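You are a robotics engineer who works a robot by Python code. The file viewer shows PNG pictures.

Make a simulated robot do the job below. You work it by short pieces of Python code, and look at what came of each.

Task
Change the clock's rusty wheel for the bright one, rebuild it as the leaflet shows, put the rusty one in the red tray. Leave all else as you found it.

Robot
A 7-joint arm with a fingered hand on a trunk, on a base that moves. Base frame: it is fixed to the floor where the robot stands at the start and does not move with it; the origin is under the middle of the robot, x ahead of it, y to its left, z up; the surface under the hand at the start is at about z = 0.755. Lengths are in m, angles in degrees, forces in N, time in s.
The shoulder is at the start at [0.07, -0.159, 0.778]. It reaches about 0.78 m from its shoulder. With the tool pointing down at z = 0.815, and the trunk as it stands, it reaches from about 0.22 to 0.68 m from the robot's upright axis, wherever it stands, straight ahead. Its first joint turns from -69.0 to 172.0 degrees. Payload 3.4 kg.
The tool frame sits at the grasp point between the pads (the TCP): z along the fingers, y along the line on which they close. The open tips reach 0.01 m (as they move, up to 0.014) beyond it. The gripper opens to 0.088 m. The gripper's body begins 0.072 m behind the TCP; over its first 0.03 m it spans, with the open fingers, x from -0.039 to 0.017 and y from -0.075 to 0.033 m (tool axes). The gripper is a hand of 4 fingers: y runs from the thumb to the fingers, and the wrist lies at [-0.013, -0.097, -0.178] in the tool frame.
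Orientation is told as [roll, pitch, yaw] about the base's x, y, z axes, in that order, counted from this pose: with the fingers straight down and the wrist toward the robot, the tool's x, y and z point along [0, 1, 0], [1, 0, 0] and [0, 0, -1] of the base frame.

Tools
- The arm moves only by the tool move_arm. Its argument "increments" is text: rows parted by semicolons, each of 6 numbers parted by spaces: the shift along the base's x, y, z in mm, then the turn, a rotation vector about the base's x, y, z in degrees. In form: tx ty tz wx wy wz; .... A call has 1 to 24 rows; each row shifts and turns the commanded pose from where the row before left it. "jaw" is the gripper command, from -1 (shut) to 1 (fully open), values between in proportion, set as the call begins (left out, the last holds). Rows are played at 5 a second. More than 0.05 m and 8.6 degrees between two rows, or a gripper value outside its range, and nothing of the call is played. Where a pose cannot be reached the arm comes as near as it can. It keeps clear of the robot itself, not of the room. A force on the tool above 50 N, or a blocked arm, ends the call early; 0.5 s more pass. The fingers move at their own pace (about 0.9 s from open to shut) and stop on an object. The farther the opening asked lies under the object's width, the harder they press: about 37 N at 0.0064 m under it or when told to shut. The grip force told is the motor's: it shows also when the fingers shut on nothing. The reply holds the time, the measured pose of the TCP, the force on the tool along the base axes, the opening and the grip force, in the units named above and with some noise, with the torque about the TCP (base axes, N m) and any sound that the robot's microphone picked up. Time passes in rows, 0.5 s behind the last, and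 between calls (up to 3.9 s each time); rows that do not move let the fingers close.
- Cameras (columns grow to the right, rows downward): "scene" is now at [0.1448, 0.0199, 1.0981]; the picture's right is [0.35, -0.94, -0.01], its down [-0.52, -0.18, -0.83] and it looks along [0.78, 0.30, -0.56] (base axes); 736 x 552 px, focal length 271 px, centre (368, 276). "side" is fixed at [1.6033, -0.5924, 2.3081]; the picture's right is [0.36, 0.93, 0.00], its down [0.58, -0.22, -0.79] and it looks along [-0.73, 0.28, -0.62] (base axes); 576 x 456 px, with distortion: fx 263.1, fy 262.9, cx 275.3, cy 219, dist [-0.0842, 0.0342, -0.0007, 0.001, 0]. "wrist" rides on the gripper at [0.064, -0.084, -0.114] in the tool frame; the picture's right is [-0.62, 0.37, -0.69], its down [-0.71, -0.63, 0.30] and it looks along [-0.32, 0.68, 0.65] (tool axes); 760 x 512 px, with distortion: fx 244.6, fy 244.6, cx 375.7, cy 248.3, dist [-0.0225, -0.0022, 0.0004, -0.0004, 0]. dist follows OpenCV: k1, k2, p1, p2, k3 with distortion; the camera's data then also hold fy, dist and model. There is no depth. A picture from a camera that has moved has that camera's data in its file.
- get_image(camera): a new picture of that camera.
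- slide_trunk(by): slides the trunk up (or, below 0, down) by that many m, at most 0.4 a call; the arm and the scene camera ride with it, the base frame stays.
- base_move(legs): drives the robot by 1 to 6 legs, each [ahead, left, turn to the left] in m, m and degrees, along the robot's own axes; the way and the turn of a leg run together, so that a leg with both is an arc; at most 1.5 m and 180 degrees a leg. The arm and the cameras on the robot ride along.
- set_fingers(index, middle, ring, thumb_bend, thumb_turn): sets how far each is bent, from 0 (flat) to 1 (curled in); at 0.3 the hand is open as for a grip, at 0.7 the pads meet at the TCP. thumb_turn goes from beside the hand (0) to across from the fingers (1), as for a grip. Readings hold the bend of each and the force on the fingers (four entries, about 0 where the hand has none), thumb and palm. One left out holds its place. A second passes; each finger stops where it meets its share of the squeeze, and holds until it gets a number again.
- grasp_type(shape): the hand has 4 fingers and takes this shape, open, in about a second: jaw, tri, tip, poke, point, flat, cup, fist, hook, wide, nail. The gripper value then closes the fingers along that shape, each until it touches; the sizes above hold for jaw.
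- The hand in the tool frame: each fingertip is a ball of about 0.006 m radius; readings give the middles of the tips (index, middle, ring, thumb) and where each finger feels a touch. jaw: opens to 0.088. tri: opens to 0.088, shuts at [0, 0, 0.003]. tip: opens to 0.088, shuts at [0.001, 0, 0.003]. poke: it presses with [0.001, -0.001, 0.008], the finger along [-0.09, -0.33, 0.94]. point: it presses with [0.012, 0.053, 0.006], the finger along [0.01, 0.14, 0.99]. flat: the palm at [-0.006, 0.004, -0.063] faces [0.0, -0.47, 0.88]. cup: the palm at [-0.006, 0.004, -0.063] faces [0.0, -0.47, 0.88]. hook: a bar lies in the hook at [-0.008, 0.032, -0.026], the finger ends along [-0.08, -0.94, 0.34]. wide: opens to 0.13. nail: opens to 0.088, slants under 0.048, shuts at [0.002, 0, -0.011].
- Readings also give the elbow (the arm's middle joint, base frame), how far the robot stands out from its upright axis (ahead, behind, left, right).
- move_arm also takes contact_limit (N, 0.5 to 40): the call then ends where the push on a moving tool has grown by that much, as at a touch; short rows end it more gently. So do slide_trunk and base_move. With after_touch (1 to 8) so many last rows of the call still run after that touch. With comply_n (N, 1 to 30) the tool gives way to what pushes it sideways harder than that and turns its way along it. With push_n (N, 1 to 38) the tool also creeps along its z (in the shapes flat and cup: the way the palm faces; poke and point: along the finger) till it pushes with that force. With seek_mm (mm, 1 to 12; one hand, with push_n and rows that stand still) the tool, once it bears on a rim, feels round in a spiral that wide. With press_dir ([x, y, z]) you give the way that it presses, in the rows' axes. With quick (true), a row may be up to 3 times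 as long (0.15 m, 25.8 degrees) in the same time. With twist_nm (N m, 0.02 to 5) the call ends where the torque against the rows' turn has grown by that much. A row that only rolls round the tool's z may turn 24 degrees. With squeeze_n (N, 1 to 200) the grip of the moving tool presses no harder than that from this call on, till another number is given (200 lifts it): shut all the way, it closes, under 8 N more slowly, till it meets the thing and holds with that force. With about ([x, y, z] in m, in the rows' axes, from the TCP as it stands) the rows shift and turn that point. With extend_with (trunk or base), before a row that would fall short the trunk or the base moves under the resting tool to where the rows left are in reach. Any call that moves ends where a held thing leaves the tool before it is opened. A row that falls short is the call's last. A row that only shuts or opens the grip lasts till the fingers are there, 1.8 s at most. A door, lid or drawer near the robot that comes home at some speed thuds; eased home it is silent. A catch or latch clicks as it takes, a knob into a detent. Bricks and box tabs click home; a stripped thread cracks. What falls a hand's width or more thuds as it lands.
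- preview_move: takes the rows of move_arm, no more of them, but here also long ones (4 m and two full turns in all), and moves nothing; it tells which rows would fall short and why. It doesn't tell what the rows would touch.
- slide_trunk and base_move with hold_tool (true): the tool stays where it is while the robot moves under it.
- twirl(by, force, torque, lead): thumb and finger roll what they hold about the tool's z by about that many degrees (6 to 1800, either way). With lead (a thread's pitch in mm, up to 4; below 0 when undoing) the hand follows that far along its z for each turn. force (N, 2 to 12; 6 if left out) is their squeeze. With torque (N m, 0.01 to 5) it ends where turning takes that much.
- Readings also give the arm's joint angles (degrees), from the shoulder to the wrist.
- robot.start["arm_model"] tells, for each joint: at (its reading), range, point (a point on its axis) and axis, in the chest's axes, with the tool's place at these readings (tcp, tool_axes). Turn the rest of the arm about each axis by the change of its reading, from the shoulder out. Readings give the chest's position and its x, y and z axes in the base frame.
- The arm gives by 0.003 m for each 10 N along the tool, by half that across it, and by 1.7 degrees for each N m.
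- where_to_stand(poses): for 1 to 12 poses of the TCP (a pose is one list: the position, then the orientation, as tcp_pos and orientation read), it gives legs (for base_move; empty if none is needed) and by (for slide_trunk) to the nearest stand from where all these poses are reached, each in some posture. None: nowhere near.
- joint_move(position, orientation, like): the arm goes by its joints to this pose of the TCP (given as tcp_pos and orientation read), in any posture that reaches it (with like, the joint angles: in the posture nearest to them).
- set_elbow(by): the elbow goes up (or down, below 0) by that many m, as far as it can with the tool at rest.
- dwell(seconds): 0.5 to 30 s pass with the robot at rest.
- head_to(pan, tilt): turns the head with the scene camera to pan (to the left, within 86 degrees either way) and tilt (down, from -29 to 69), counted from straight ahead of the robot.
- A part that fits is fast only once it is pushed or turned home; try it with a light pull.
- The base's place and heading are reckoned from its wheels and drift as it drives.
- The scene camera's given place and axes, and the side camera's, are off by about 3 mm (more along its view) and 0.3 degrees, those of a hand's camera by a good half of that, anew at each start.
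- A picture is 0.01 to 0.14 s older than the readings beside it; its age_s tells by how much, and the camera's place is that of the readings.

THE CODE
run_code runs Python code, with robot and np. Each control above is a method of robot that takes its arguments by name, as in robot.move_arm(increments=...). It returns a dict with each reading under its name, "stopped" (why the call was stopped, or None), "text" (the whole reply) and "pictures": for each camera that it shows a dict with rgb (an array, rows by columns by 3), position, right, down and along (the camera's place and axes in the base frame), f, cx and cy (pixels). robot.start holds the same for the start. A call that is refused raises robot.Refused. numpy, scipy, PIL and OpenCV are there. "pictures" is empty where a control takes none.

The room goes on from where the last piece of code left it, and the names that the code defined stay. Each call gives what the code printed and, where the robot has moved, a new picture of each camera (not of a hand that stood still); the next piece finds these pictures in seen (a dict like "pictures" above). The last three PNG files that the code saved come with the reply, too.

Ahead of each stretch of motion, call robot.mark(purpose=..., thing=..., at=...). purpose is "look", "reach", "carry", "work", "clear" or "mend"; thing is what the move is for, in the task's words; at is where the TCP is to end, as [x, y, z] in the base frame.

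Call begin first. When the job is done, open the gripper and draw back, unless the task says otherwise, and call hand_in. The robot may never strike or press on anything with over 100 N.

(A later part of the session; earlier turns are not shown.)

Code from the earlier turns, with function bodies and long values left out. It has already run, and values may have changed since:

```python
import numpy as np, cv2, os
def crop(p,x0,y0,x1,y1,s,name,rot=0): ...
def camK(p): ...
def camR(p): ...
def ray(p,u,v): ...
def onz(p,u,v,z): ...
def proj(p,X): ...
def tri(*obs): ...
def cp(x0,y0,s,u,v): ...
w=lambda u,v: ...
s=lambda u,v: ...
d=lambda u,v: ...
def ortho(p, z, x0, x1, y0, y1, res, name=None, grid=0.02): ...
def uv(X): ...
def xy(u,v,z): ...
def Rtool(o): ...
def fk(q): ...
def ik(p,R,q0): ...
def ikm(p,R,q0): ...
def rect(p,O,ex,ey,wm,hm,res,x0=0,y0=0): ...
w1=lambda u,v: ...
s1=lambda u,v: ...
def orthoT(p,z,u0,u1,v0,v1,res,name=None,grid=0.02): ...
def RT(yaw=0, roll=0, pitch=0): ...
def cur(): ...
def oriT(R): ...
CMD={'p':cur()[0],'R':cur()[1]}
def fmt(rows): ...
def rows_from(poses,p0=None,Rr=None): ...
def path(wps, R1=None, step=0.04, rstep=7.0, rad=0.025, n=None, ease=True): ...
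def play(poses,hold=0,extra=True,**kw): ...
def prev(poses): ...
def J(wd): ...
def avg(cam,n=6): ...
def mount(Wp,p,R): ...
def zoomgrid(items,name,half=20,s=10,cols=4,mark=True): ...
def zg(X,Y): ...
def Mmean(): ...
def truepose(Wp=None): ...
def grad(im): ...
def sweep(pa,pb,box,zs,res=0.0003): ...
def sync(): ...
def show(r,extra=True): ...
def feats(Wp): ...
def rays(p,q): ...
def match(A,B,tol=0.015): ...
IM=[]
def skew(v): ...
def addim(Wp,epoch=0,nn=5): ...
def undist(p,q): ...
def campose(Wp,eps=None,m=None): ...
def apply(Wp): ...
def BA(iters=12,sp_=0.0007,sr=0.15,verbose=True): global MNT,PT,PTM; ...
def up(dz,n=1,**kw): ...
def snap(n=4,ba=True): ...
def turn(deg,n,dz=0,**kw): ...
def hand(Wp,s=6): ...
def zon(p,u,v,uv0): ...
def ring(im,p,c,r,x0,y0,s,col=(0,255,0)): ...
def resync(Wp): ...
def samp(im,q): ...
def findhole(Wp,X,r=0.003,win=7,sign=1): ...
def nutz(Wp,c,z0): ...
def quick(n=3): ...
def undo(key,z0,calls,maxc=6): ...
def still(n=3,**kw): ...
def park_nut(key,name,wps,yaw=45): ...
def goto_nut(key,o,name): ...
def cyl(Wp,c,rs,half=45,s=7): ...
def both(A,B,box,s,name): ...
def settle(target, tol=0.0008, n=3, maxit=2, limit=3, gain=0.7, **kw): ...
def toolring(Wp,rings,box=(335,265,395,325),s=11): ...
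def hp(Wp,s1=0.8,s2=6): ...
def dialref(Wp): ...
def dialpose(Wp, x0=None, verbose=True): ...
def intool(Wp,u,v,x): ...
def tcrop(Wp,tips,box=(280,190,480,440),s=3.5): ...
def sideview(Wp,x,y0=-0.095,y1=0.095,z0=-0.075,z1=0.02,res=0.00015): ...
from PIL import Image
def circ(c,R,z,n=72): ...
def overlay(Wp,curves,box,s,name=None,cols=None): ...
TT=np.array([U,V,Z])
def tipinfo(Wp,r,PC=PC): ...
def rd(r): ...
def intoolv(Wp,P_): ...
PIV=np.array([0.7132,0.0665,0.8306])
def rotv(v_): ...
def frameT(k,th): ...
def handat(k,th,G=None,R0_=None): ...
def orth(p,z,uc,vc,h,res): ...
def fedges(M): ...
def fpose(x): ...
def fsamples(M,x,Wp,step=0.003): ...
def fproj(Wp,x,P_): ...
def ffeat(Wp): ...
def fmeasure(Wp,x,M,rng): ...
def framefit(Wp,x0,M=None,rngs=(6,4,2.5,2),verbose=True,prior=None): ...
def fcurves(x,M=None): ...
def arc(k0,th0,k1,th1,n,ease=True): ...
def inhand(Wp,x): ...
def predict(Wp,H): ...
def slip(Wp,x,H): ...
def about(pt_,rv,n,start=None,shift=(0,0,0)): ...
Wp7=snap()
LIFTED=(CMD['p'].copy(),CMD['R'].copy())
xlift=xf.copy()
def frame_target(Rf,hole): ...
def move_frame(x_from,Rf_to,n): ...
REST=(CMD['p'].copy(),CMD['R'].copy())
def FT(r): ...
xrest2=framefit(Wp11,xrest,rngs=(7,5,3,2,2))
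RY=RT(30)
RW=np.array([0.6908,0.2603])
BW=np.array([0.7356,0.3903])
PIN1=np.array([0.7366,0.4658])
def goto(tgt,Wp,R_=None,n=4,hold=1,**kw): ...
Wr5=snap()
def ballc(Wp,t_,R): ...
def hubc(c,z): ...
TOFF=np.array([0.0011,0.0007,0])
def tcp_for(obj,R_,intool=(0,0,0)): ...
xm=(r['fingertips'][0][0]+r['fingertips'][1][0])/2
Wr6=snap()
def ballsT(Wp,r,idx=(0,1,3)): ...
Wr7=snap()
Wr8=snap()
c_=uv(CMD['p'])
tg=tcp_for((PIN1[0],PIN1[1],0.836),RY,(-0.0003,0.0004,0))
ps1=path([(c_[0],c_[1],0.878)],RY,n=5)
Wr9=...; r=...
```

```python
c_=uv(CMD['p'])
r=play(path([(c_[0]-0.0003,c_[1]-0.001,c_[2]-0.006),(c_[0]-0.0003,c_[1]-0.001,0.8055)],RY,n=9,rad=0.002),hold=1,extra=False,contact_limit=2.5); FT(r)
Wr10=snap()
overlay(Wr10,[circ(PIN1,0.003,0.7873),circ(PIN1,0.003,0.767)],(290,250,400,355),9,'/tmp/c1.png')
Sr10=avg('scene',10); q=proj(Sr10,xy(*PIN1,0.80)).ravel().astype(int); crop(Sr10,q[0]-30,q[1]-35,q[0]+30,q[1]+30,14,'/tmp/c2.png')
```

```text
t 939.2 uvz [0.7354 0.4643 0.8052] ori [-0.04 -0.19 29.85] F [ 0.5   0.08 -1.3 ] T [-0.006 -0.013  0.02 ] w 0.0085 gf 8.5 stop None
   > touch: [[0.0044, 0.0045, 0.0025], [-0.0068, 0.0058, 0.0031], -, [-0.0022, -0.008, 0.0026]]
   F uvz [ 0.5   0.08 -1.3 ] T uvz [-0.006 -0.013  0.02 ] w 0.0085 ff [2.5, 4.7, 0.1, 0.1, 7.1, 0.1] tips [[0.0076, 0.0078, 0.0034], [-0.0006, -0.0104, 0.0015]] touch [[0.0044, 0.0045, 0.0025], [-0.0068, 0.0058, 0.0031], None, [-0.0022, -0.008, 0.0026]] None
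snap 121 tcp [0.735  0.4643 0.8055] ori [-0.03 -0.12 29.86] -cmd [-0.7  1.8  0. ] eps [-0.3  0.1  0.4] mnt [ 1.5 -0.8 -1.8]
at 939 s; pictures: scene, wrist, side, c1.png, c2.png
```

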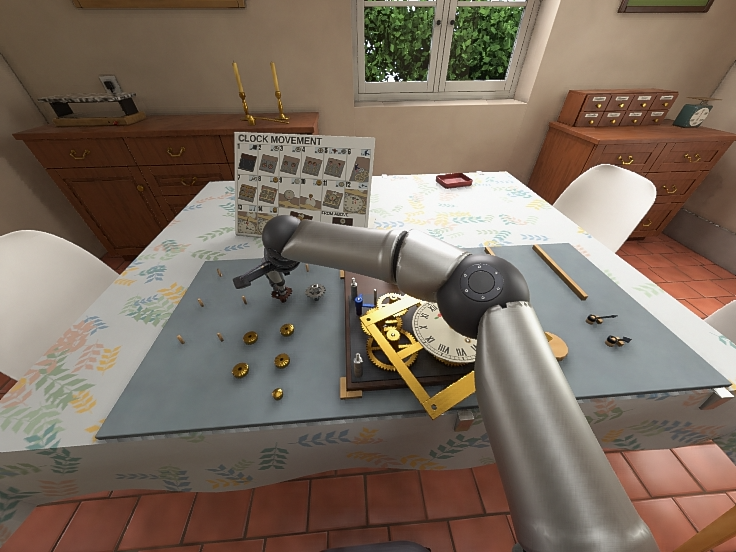

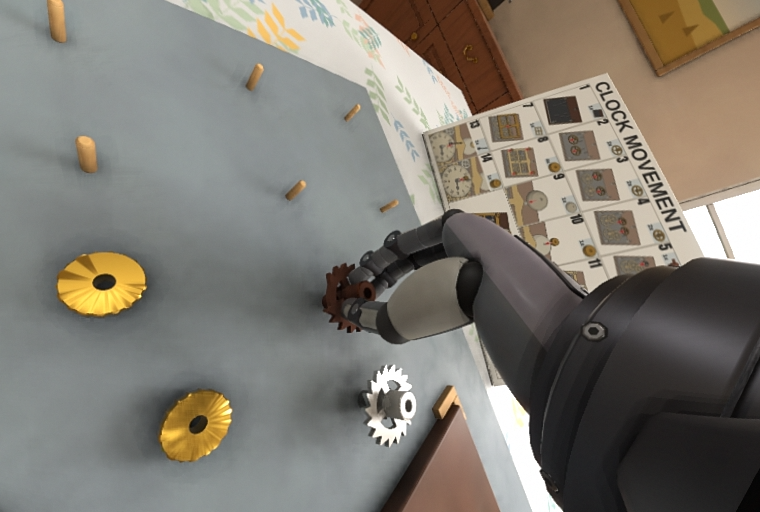

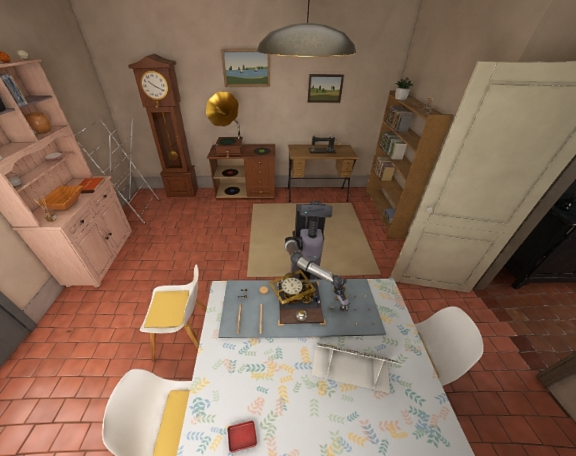

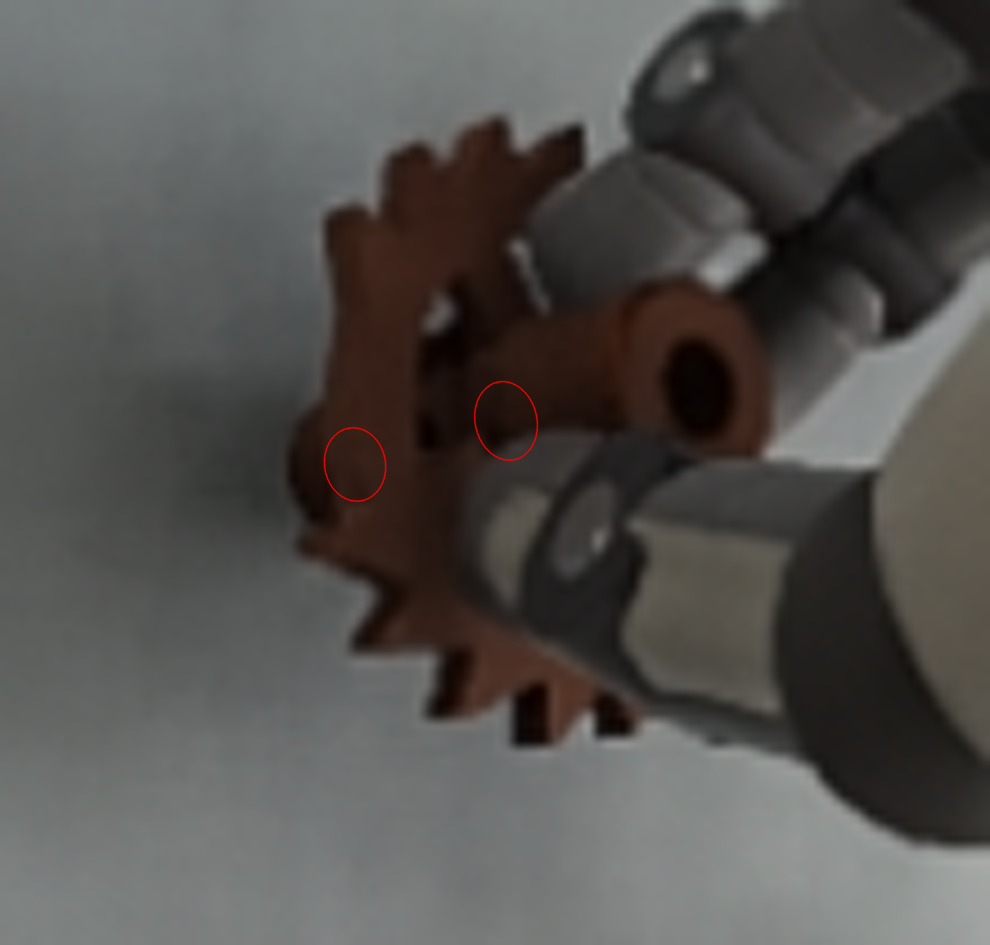

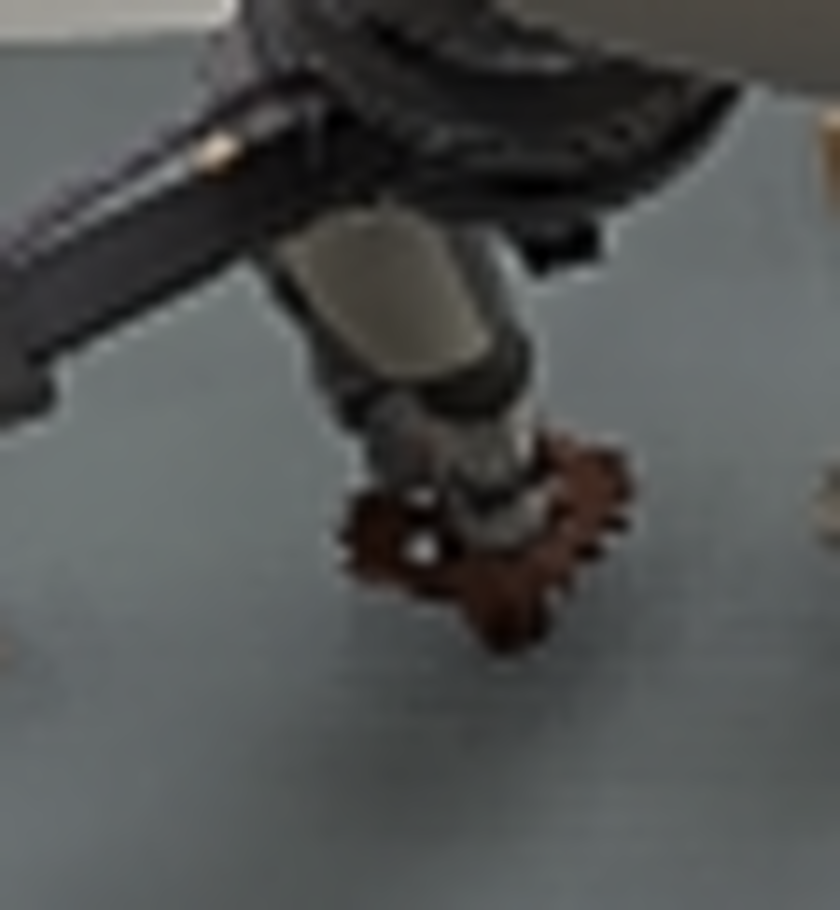

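```python
robot.mark(purpose='clear',thing='rusty wheel',at=list(xy(0.7356,0.464,0.83)))
r=still(1,jaw=J(0.028),extra=False); FT(r)
Wr11=snap()
Image.fromarray(np.vstack([np.hstack([orth(Wp_,0.808,BW[0],BW[1],0.012,0.00008) for Wp_ in (Wr9,Wr11,Wr8,Wp7)]),np.hstack([orth(Wp_,0.7935,BW[0],BW[1],0.024,0.00016) for Wp_ in (Wr9,Wr11,Wr8)]+[orth(Wr5,0.8135,RW[0],RW[1],0.024,0.00016)])])).save('/tmp/c1.png')
overlay(Wr11,[circ(PIN1,0.0075,0.808),circ(PIN1,0.0033,0.808),circ(PIN1,0.0055,0.767)],(290,250,400,355),9,'/tmp/c2.png');
```

```text
t 940.5 uvz [0.7353 0.4641 0.8054] ori [-0.06 -0.21 29.86] F [-0.17 -1.02  0.  ] T [ 0.041  0.004 -0.03 ] w 0.0264 gf 0.1 stop None
   > mean force: [0.01, -0.16, -0.37]
   F uvz [ 0.06 -0.15 -0.37] T uvz [ 0.041  0.004 -0.03 ] w 0.0264 ff [0.1, 0.1, 0.0, 0.1, 0.1, 0.0] tips [[0.0067, 0.0203, 0.0039], [-0.0011, -0.0207, 0.0029]] touch None None
snap 122 tcp [0.735  0.4641 0.8054] ori [-0.04 -0.12 29.88] -cmd [-0.8  1.6 -0.1] eps [-0.3  0.   0. ] mnt [ 1.5 -0.8 -1.8]
at 941 s; pictures: scene, wrist, side, c1.png, c2.png
```

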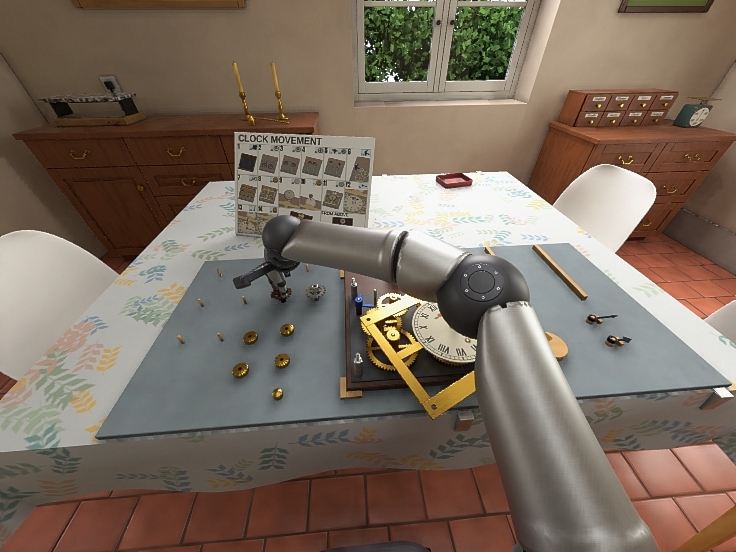

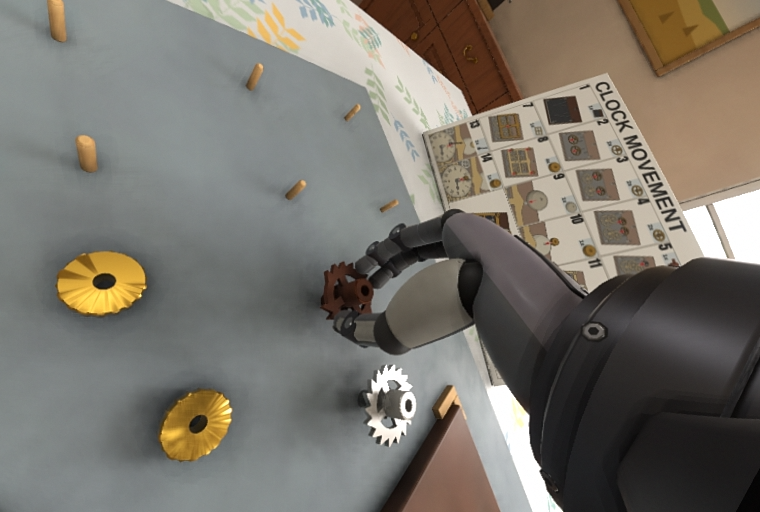

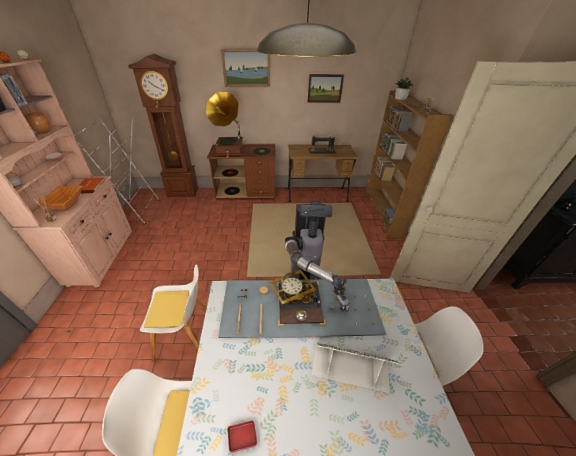

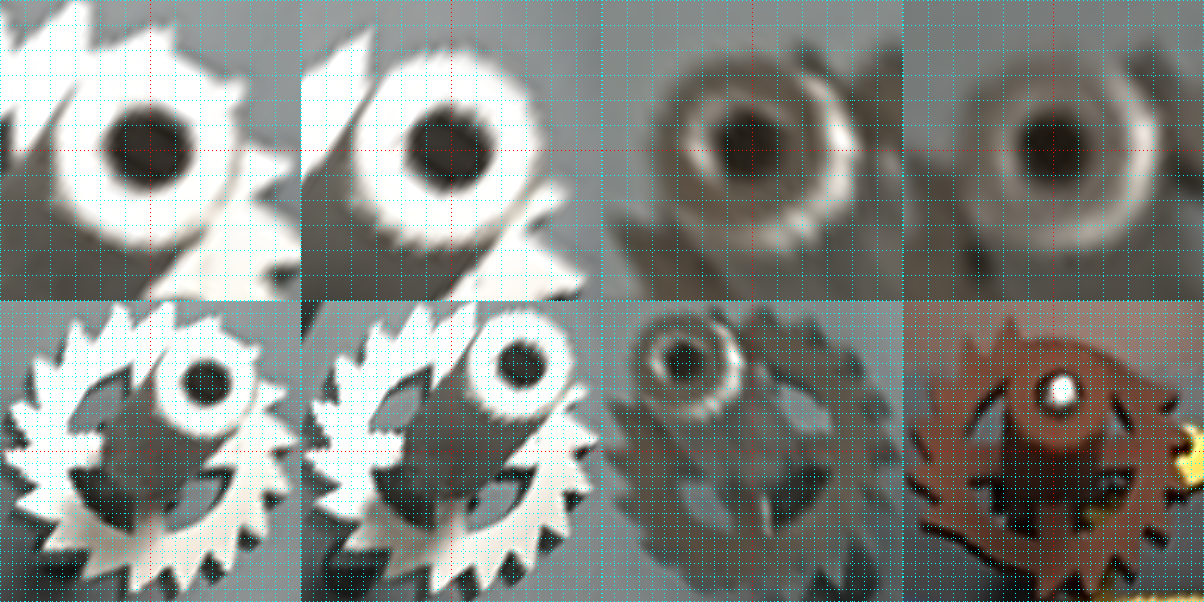

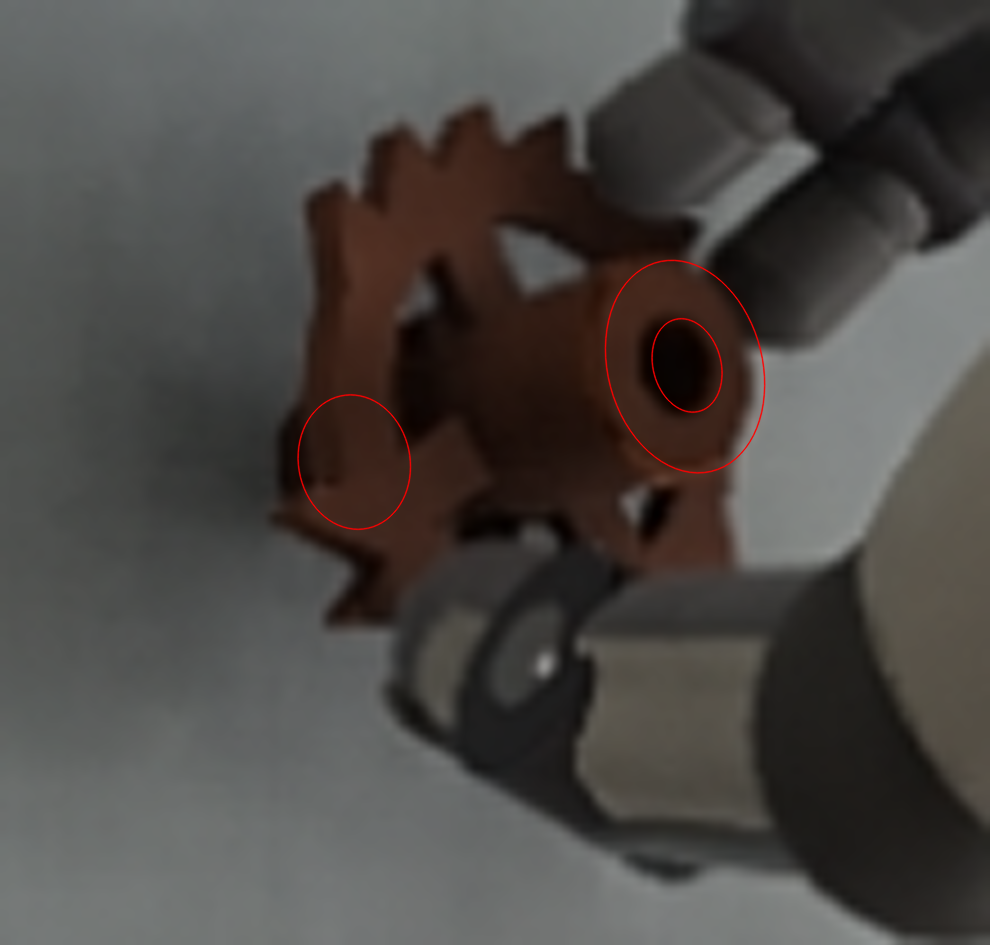

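```python
print(uv(CMD['p']), oriT(CMD['R']))
```

```text
[0.7357 0.4626 0.8055] [ 0.  0. 30.]
at 941 s; pictures: none, as the robot has not moved
```

```python
Wp=snap()
Image.fromarray(Wp['rgb'].astype(np.uint8)).resize((1520,1024),Image.BICUBIC).save('w.png')
S=avg('scene',4)
Image.fromarray(S['rgb'].astype(np.uint8)).resize((1472,1104),Image.BICUBIC).save('s.png')
print(BW,RW)
print(REST,LIFTED,xrest2,xlift,PIV)
```

```text
snap 123 tcp [0.735  0.4642 0.8054] ori [-0.04 -0.13 29.87] -cmd [-0.7  1.6 -0.1] eps [-0.2  0.  -0. ] mnt [ 1.5 -0.8 -1.8]
[0.7356 0.3903] [0.6908 0.2603]
(array([0.4902, 0.0204, 0.8239]), array([[-0.116 ,  0.9039, -0.4116],
       [ 0.9631,  0.2038,  0.176 ],
       [ 0.243 , -0.376 , -0.8942]])) (array([0.5943, 0.085 , 0.8704]), array([[ 0.3331,  0.8493, -0.4095],
       [ 0.8878, -0.1363,  0.4395],
       [ 0.3174, -0.51  , -0.7994]])) [-0.0432 -0.0493 -0.0008 -0.3376  0.2901 25.4898] [-0.0007 -0.0012  0.0227  4.6293  8.2764  0.7705] [0.7132 0.0665 0.8306]
at 941 s; pictures: w.png, s.png
```

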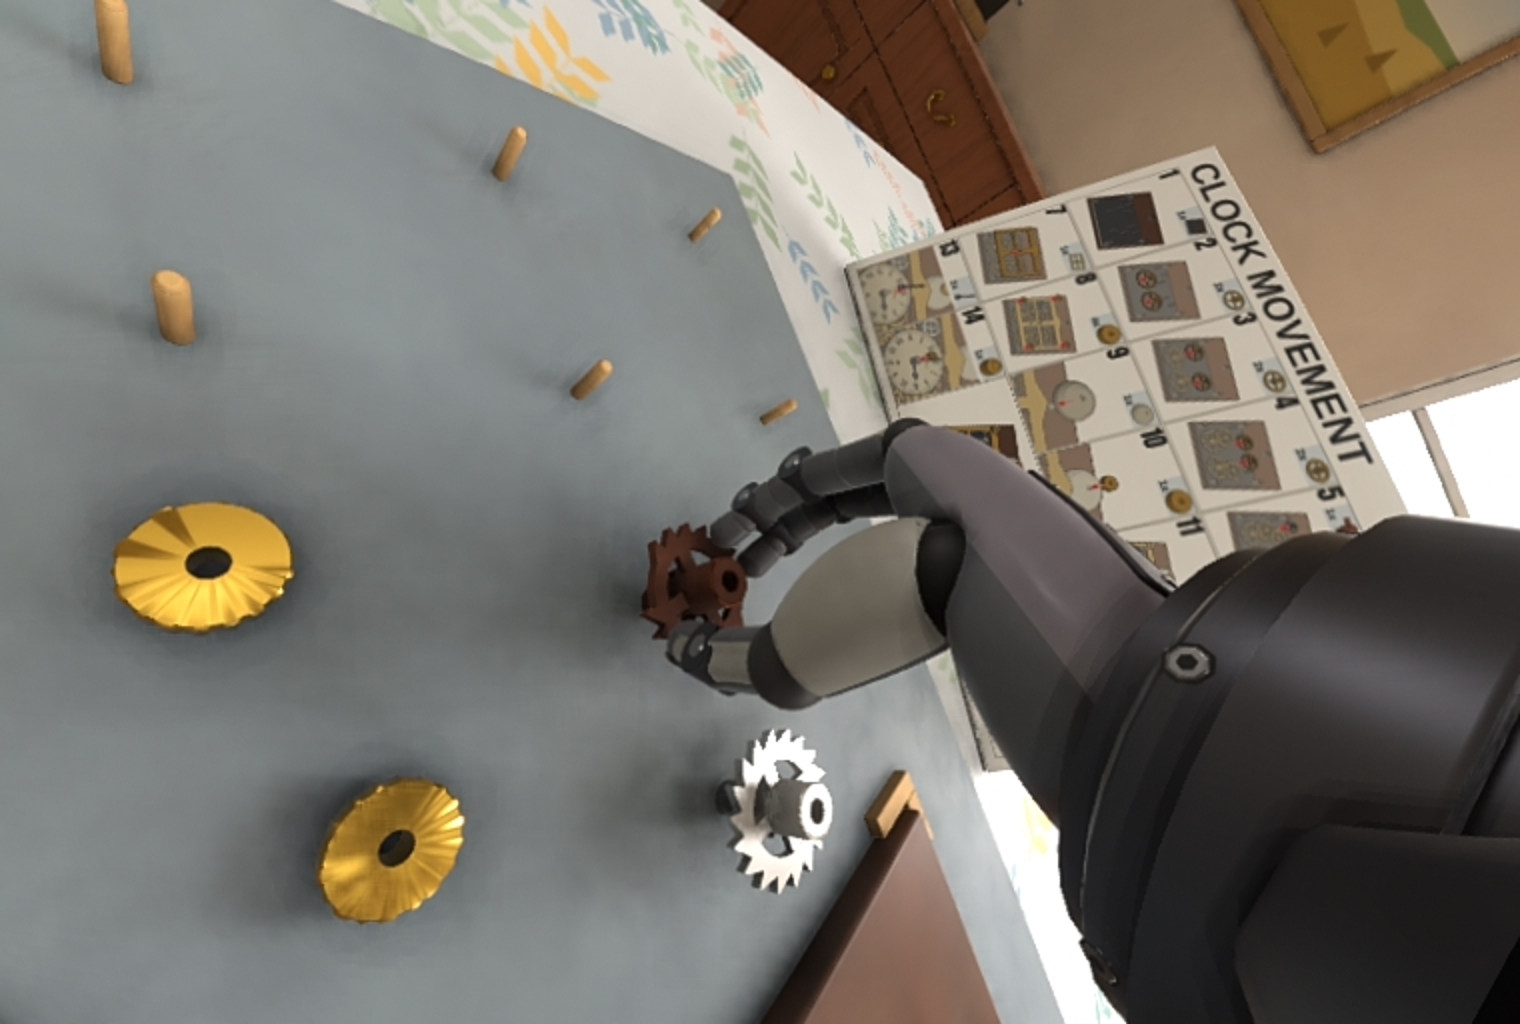

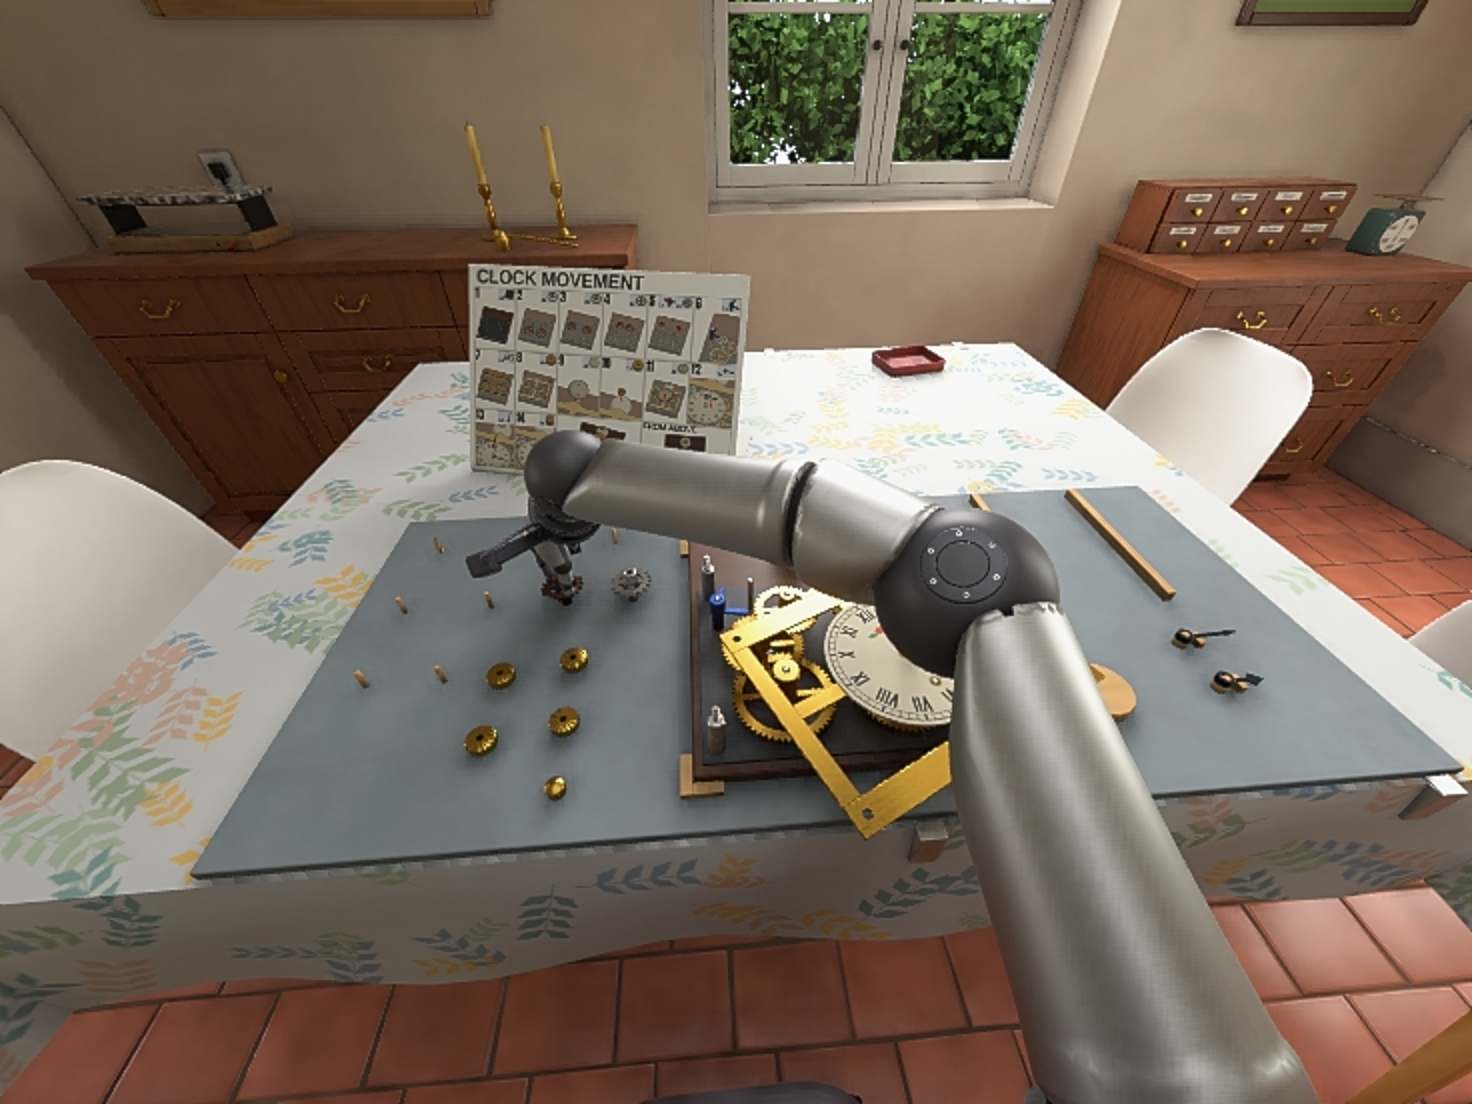

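```python
overlay(Wp,hubc(BW,0.808)+[circ(BW,0.02,0.7935)],(340,350,440,460),8,'o.png')
tg=tcp_for((BW[0],BW[1],0.805),RY,(0.0001,0.0005,0)); print(tg)
robot.mark(purpose='reach',thing='bright wheel',at=xy(*tg).tolist())
off=np.array([-0.0003,0.0002,-0.0005])
c=uv(CMD['p'])
P=path([(c[0],c[1],0.838),(tg[0]-off[0],tg[1]-off[1],0.838),(tg[0]-off[0],tg[1]-off[1],0.821)],rad=0.012,n=9)
r=play(P,hold=1,contact_limit=4,extra=False)
Wp=snap()
print(intoolv(Wp,(BW[0],BW[1],0.808))-TOFF)
overlay(Wp,hubc(BW,0.808),(290,240,410,360),8,'o2.png')
```

```text
[0.7352 0.3887 0.805 ]
t 945.8 uvz [0.7355 0.3887 0.8206] ori [-0.15 -0.11 29.92] F [-0.61  0.52  0.1 ] T [-0.002  0.063  0.05 ] w 0.0265 gf 0.1 stop None
snap 124 tcp [0.7349 0.3899 0.8202] ori [-0.04 -0.15 29.94] -cmd [-0.6  1.4 -0.8] eps [-0.6  1.1 -0.4] mnt [ 1.5 -0.8 -1.8]
[-0.0011  0.0001  0.0122]
at 946 s; pictures: scene, wrist, side, o.png, o2.png
```

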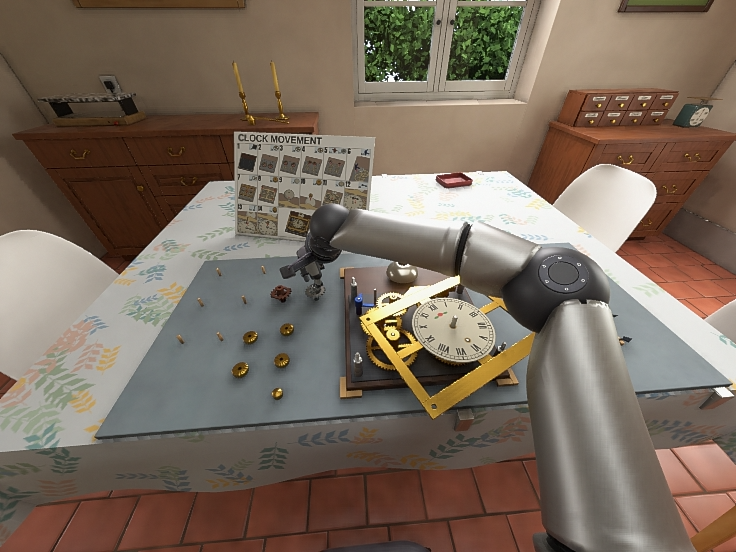

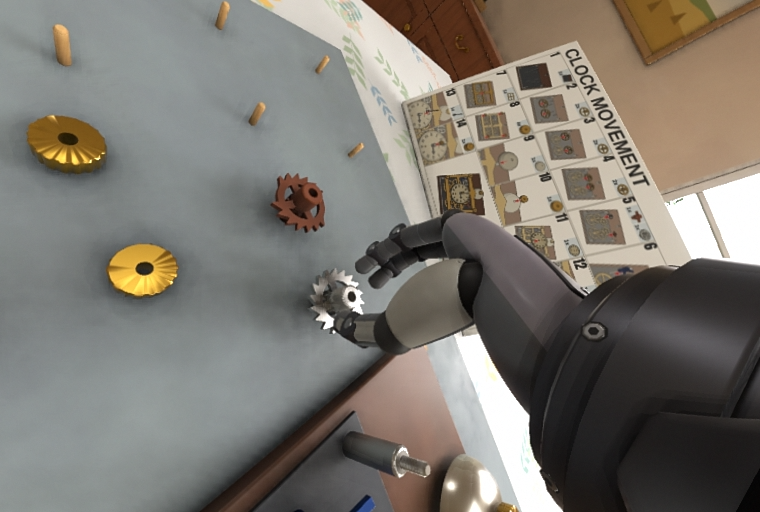

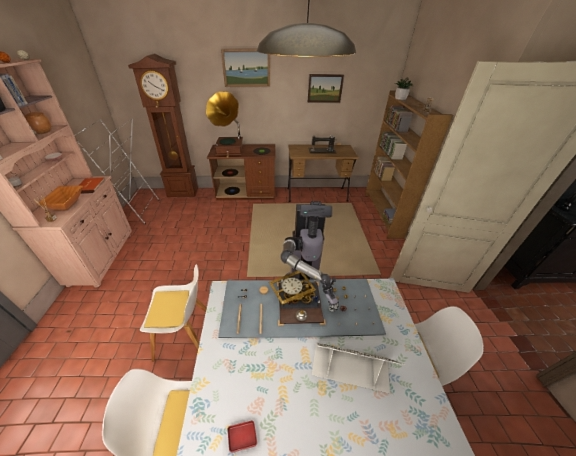

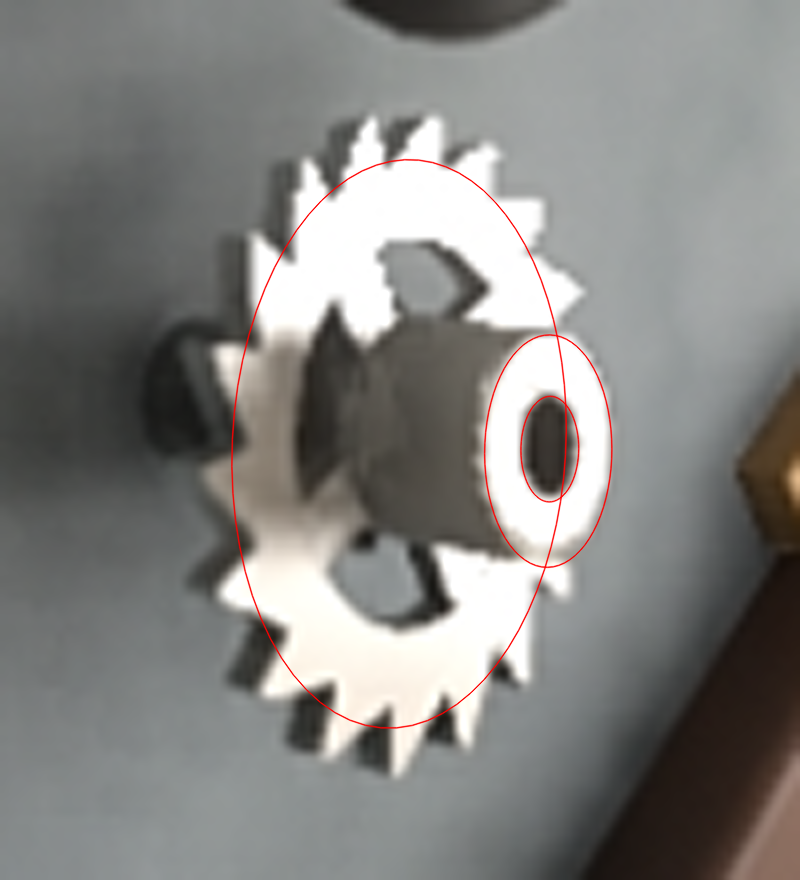

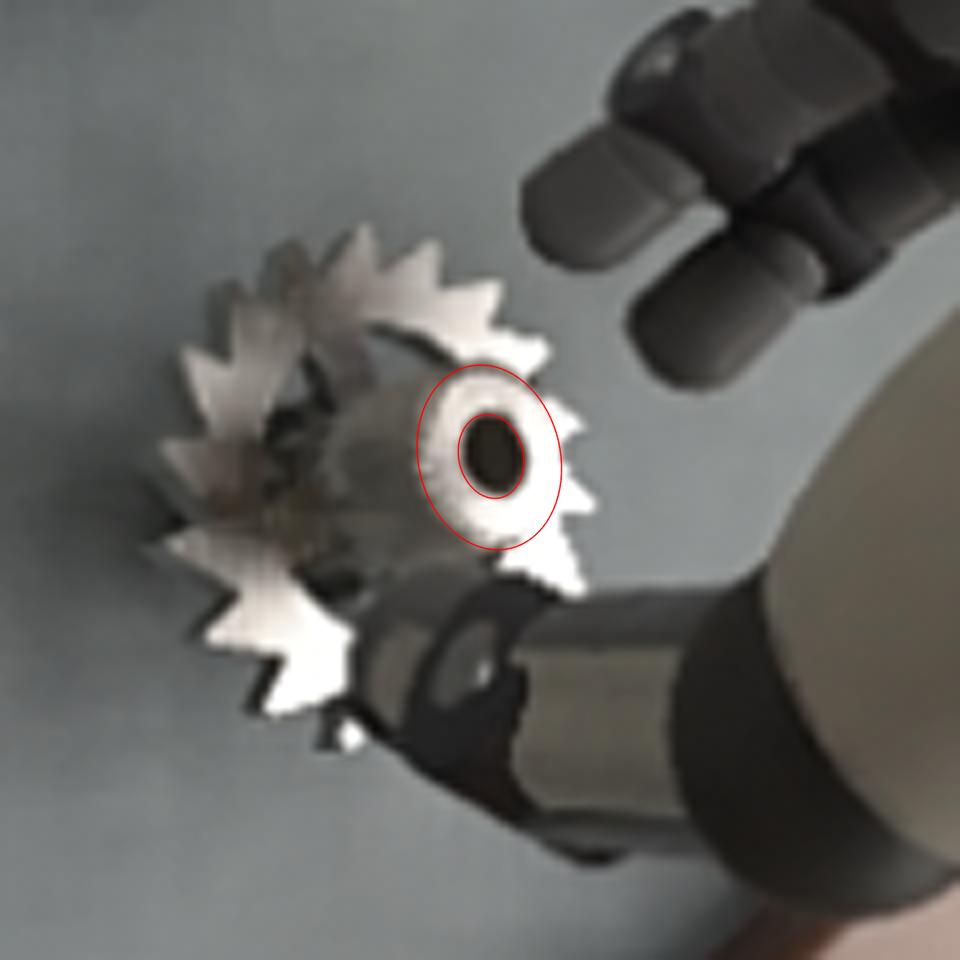

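```python
ims=[]
for W_ in IM[-14:]:
    q=proj(W_,xy(RW[0],RW[1],0.815))
    q=np.array(q).ravel()
    print(W_['id'],np.round(uv(W_['tcp']),4),np.round(q))
```

```text
111 [0.4556 0.1855 0.8242] [527. 144.]
112 [0.6924 0.2591 0.8467] [331. 301.]
113 [0.6915 0.2598 0.8274] [349. 297.]
114 [0.6899 0.2601 0.8251] [353. 296.]
115 [0.6897 0.2601 0.8372] [342. 299.]
116 [0.6896 0.2606 0.8764] [313. 308.]
117 [0.6916 0.2605 0.8326] [345. 300.]
118 [0.6904 0.2598 0.8248] [353. 296.]
119 [0.69   0.2592 0.8506] [331. 301.]
120 [0.7358 0.466  0.8354] [416. 666.]
121 [0.7351 0.4643 0.8054] [461. 694.]
122 [0.735  0.4642 0.8054] [461. 694.]
123 [0.735  0.4641 0.8054] [461. 694.]
124 [0.7349 0.3899 0.8202] [389. 566.]
at 946 s; pictures: none, as the robot has not moved
```

```python
def getim(i): return [W_ for W_ in IM if W_['id']==i][0]
def arb(c,z0=0.80,z1=0.829): return [np.array([xy(c[0],c[1],z) for z in np.linspace(z0,z1,5)]),circ(c,0.0025,z1-0.001)]
a=[overlay(getim(i),arb(RW),(270,240,400,370),6) for i in (112,116,117,119)]
Image.fromarray(np.vstack([np.hstack(a[:2]),np.hstack(a[2:])])).save('o.png')
S=avg('scene',6)
overlay(S,arb(RW),(335,275,415,355),12,'o2.png')
```

```text
at 946 s; pictures: o.png, o2.png
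```

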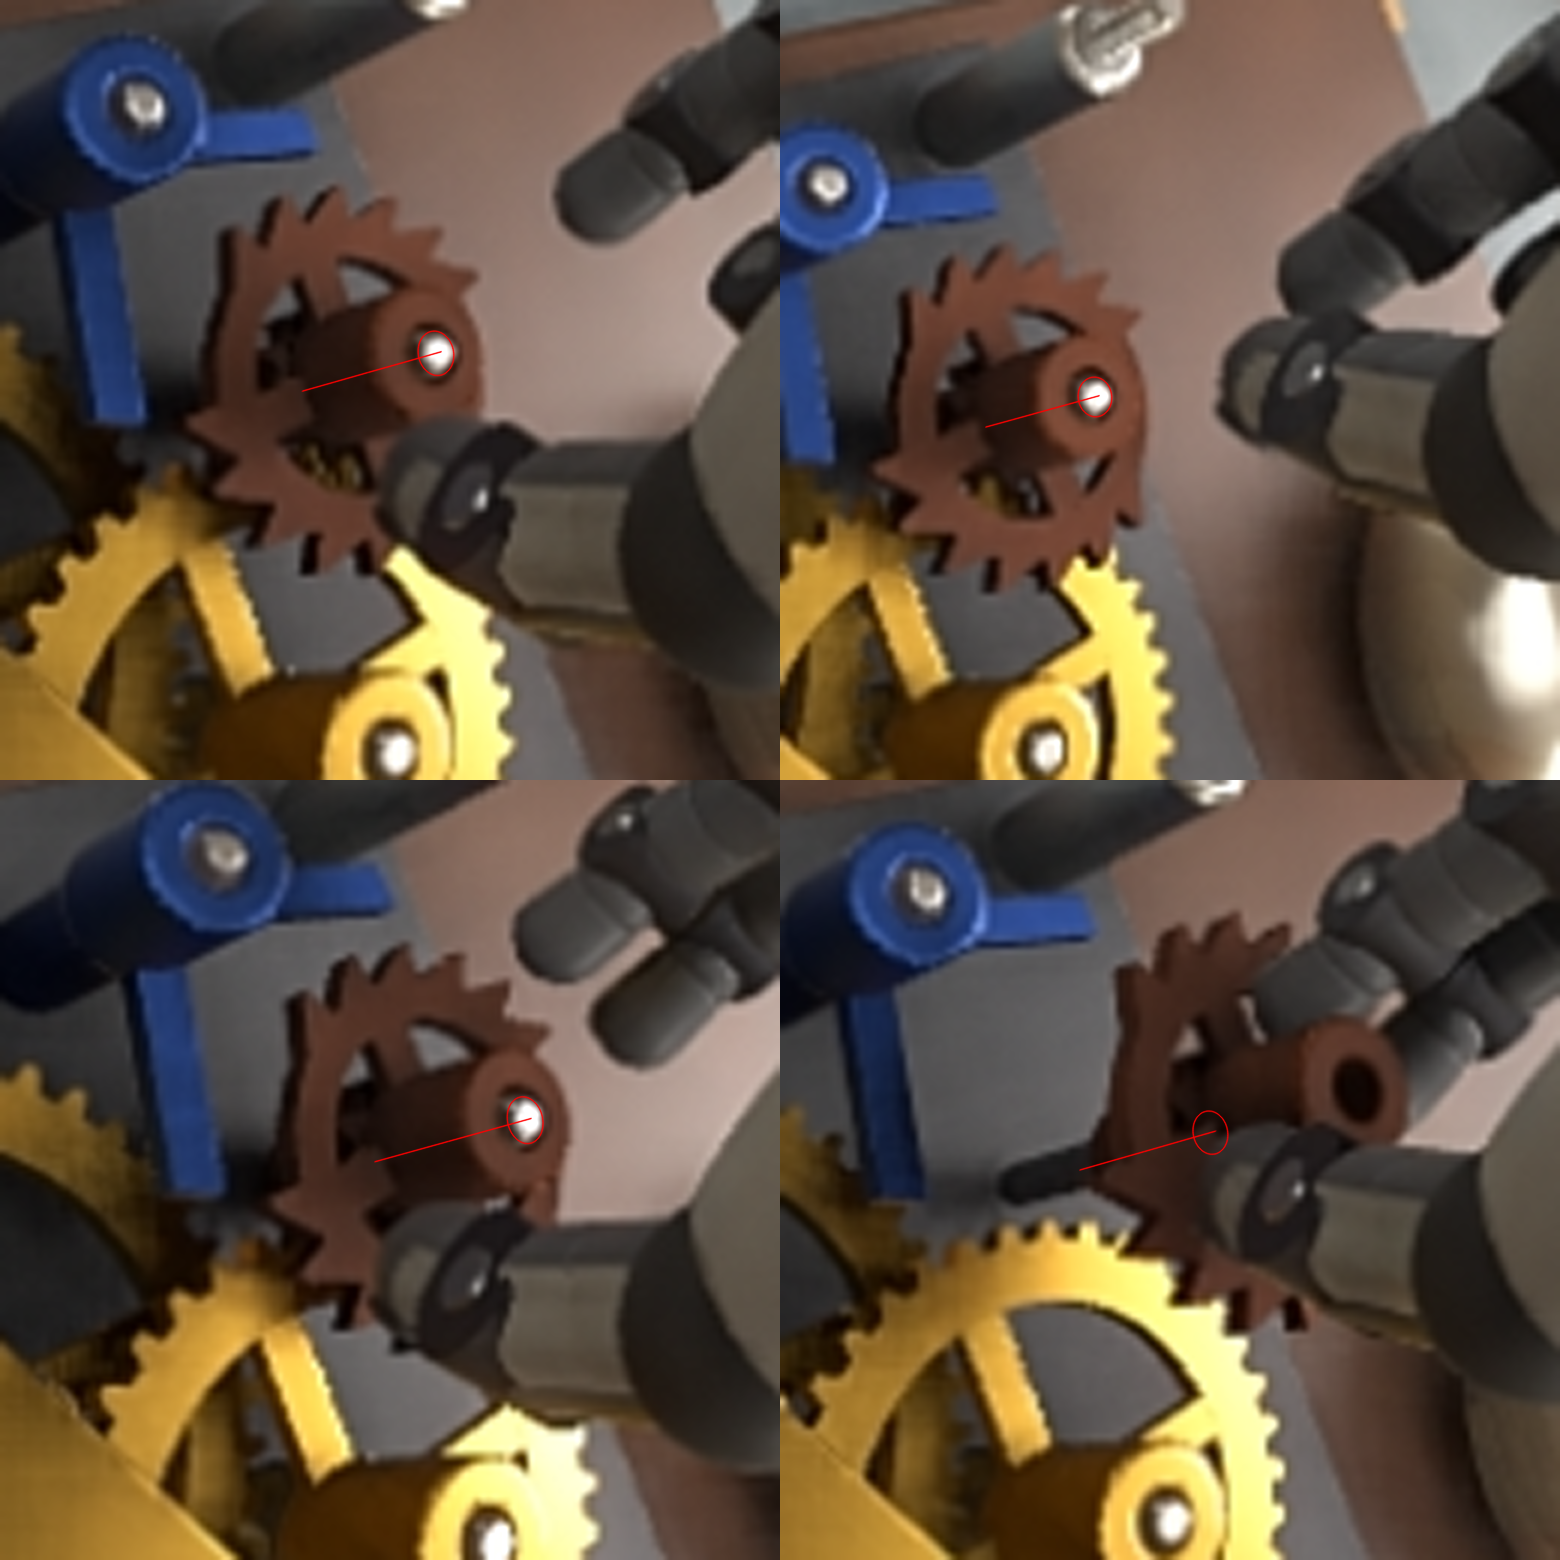

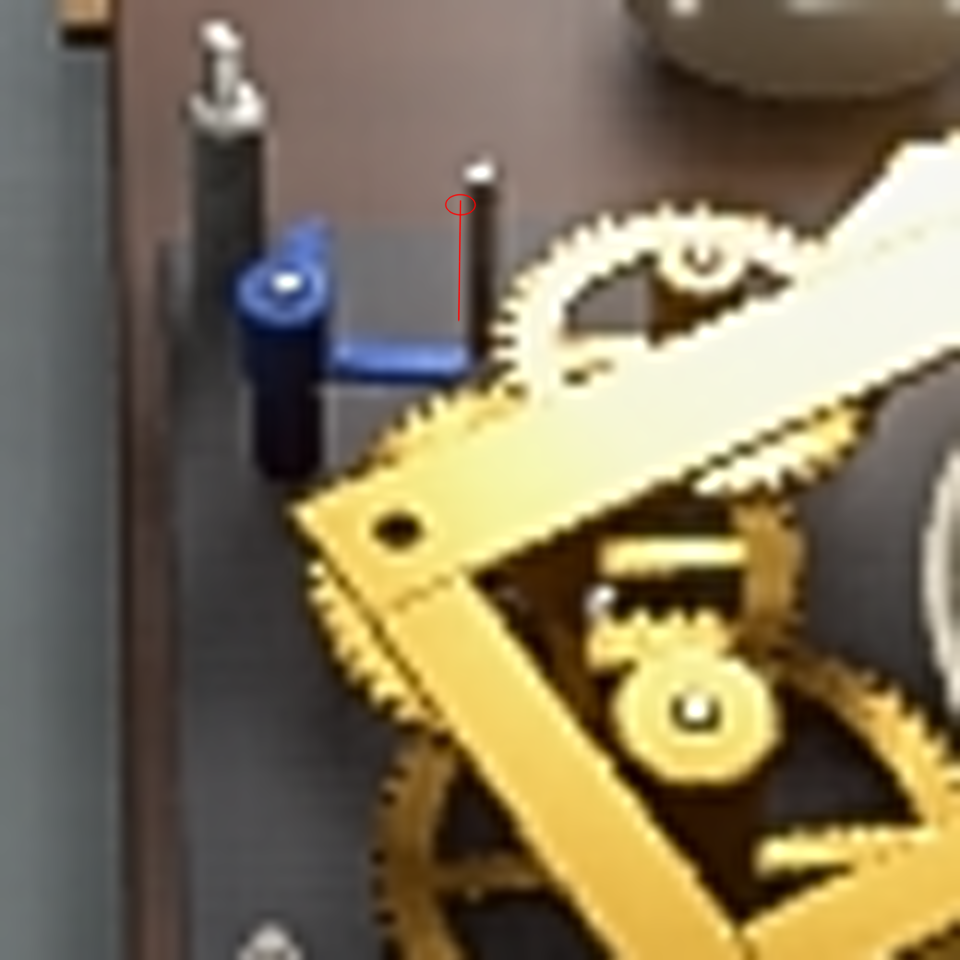

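```python
BW=np.array([0.7358,0.3903])
tg=tcp_for((BW[0],BW[1],0.805),RY,(0.0002,0.0005,0))
r=goto(tg,Wp,n=3,hold=1,contact_limit=3)
Wp=snap()
e=intoolv(Wp,(BW[0],BW[1],0.808))-TOFF; print('hub in tool',np.round(e*1000,1))
assert not r['stopped'] and abs(e[0]-0.0002)<0.0012 and abs(e[1]-0.0005)<0.0015
r=still(1,jaw=-1,squeeze_n=8); FT(r)
assert r['grip_width']>0.009
W0=avg('wrist',2)
tgA=tcp_for((RW[0],RW[1],0.874),RY,(-0.0006,0.0005,0))
robot.mark(purpose='carry',thing='bright wheel',at=xy(tgA[0],tgA[1],0.825).tolist())
c=uv(CMD['p'])
off=np.array([-0.0003,0.0,-0.0003])
P=path([(c[0],c[1],0.897),(tgA[0]-off[0],tgA[1]-off[1],0.897),tuple(tgA-off)],rad=0.02,n=14)
r=play(P,hold=1,extra=False); FT(r)
Wp=snap()
def heldhub(Wp,x,y,z=-0.003): 
    a=np.linspace(0,2*np.pi,60); out=[]
    for R_ in (0.0074,0.0033):
        out.append(np.array([Wp['tcp']+Wp['Rt']@(np.array([x+R_*np.cos(t),y+R_*np.sin(t),z])+TOFF) for t in a]))
    return out
a=overlay(Wp,heldhub(Wp,0,0.0005)+arb(RW),(290,240,410,360),8)
W0['tcp'],W0['Rt']=Wp['tcp'],Wp['Rt']
b=cv2.resize(W0['rgb'][240:360,290:410].astype(np.uint8),None,fx=8,fy=8,interpolation=cv2.INTER_CUBIC)
Image.fromarray(np.hstack([a,b])).save('o.png')
S=avg('scene',6)
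overlay(S,[],(345,255,405,315),16,'o2.png')
```

```text
t 947.0 uvz [0.7339 0.388  0.804 ] ori [-0.05 -0.13 29.93] F [-0.2   0.25  0.7 ] T [ 0.038 -0.018 -0.03 ] w 0.0267 gf 0.1 stop None
   > touch: [[0.01, 0.0212, 0.0095], -, -, -]
snap 125 tcp [0.7346 0.3892 0.8049] ori [-0.02 -0.13 29.91] -cmd [-1.4  2.  -1. ] eps [0.7 1.2 0.9] mnt [ 1.5 -0.8 -1.8]
hub in tool [-0.8  0.9 -3.1]
t 948.3 uvz [0.7344 0.3877 0.8039] ori [-0.06 -0.08 29.85] F [-0.08 -0.67 -0.4 ] T [-0.016  0.015  0.01 ] w 0.0162 gf 6.7 stop None
   cmd [0.736  0.3872 0.8058] tips [[0.0068, 0.0132, 0.0026], [-0.0083, 0.0097, 0.0021], [-0.0212, -0.006, -0.0485], [0.0007, -0.0095, 0.0009]] ff [1.7, 1.9, 0.1, 0.0, 3.3, 0.0] q [116.7, 16.2, 67.4, 80.0, -83.4, -49.5, 36.6]
   > mean force: [0.19, 0.28, 1.1]
   > touch: [[0.0049, 0.008, 0.0023], [-0.0047, 0.006, 0.0025], -, [0.0022, -0.0051, 0.0008]]
   F uvz [0.08 0.33 1.1 ] T uvz [-0.016  0.015  0.01 ] w 0.0162 ff [1.7, 1.9, 0.1, 0.0, 3.3, 0.0] tips [[0.0068, 0.0132, 0.0026], [0.0007, -0.0095, 0.0009]] touch [[0.0049, 0.008, 0.0023], [-0.0047, 0.006, 0.0025], None, [0.0022, -0.0051, 0.0008]] None
t 952.4 uvz [0.6895 0.2608 0.8753] ori [-0.01 -0.14 29.91] F [-0.09 -0.03  0.  ] T [ 0.009  0.003 -0.02 ] w 0.0099 gf 8.3 stop None
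   > touch: [[0.0072, 0.0083, 0.0023], [-0.0053, 0.0037, 0.0034], -, [0.0021, -0.0055, 0.0019]]
   F uvz [-0.09 -0.03  0.  ] T uvz [ 0.009  0.003 -0.02 ] w 0.0099 ff [3.5, 2.5, 0.0, 0.0, 5.8, 0.0] tips [[0.0084, 0.0112, 0.0037], [0.0011, -0.0093, 0.0014]] touch [[0.0072, 0.0083, 0.0023], [-0.0053, 0.0037, 0.0034], None, [0.0021, -0.0055, 0.0019]] None
snap 126 tcp [0.6895 0.2603 0.875 ] ori [-0.01 -0.14 29.88] -cmd [-0.8  1.   0.7] eps [-0.  -0.5 -0.3] mnt [ 1.5 -0.8 -1.8]
at 952 s; pictures: scene, wrist, side, o.png, o2.png
```

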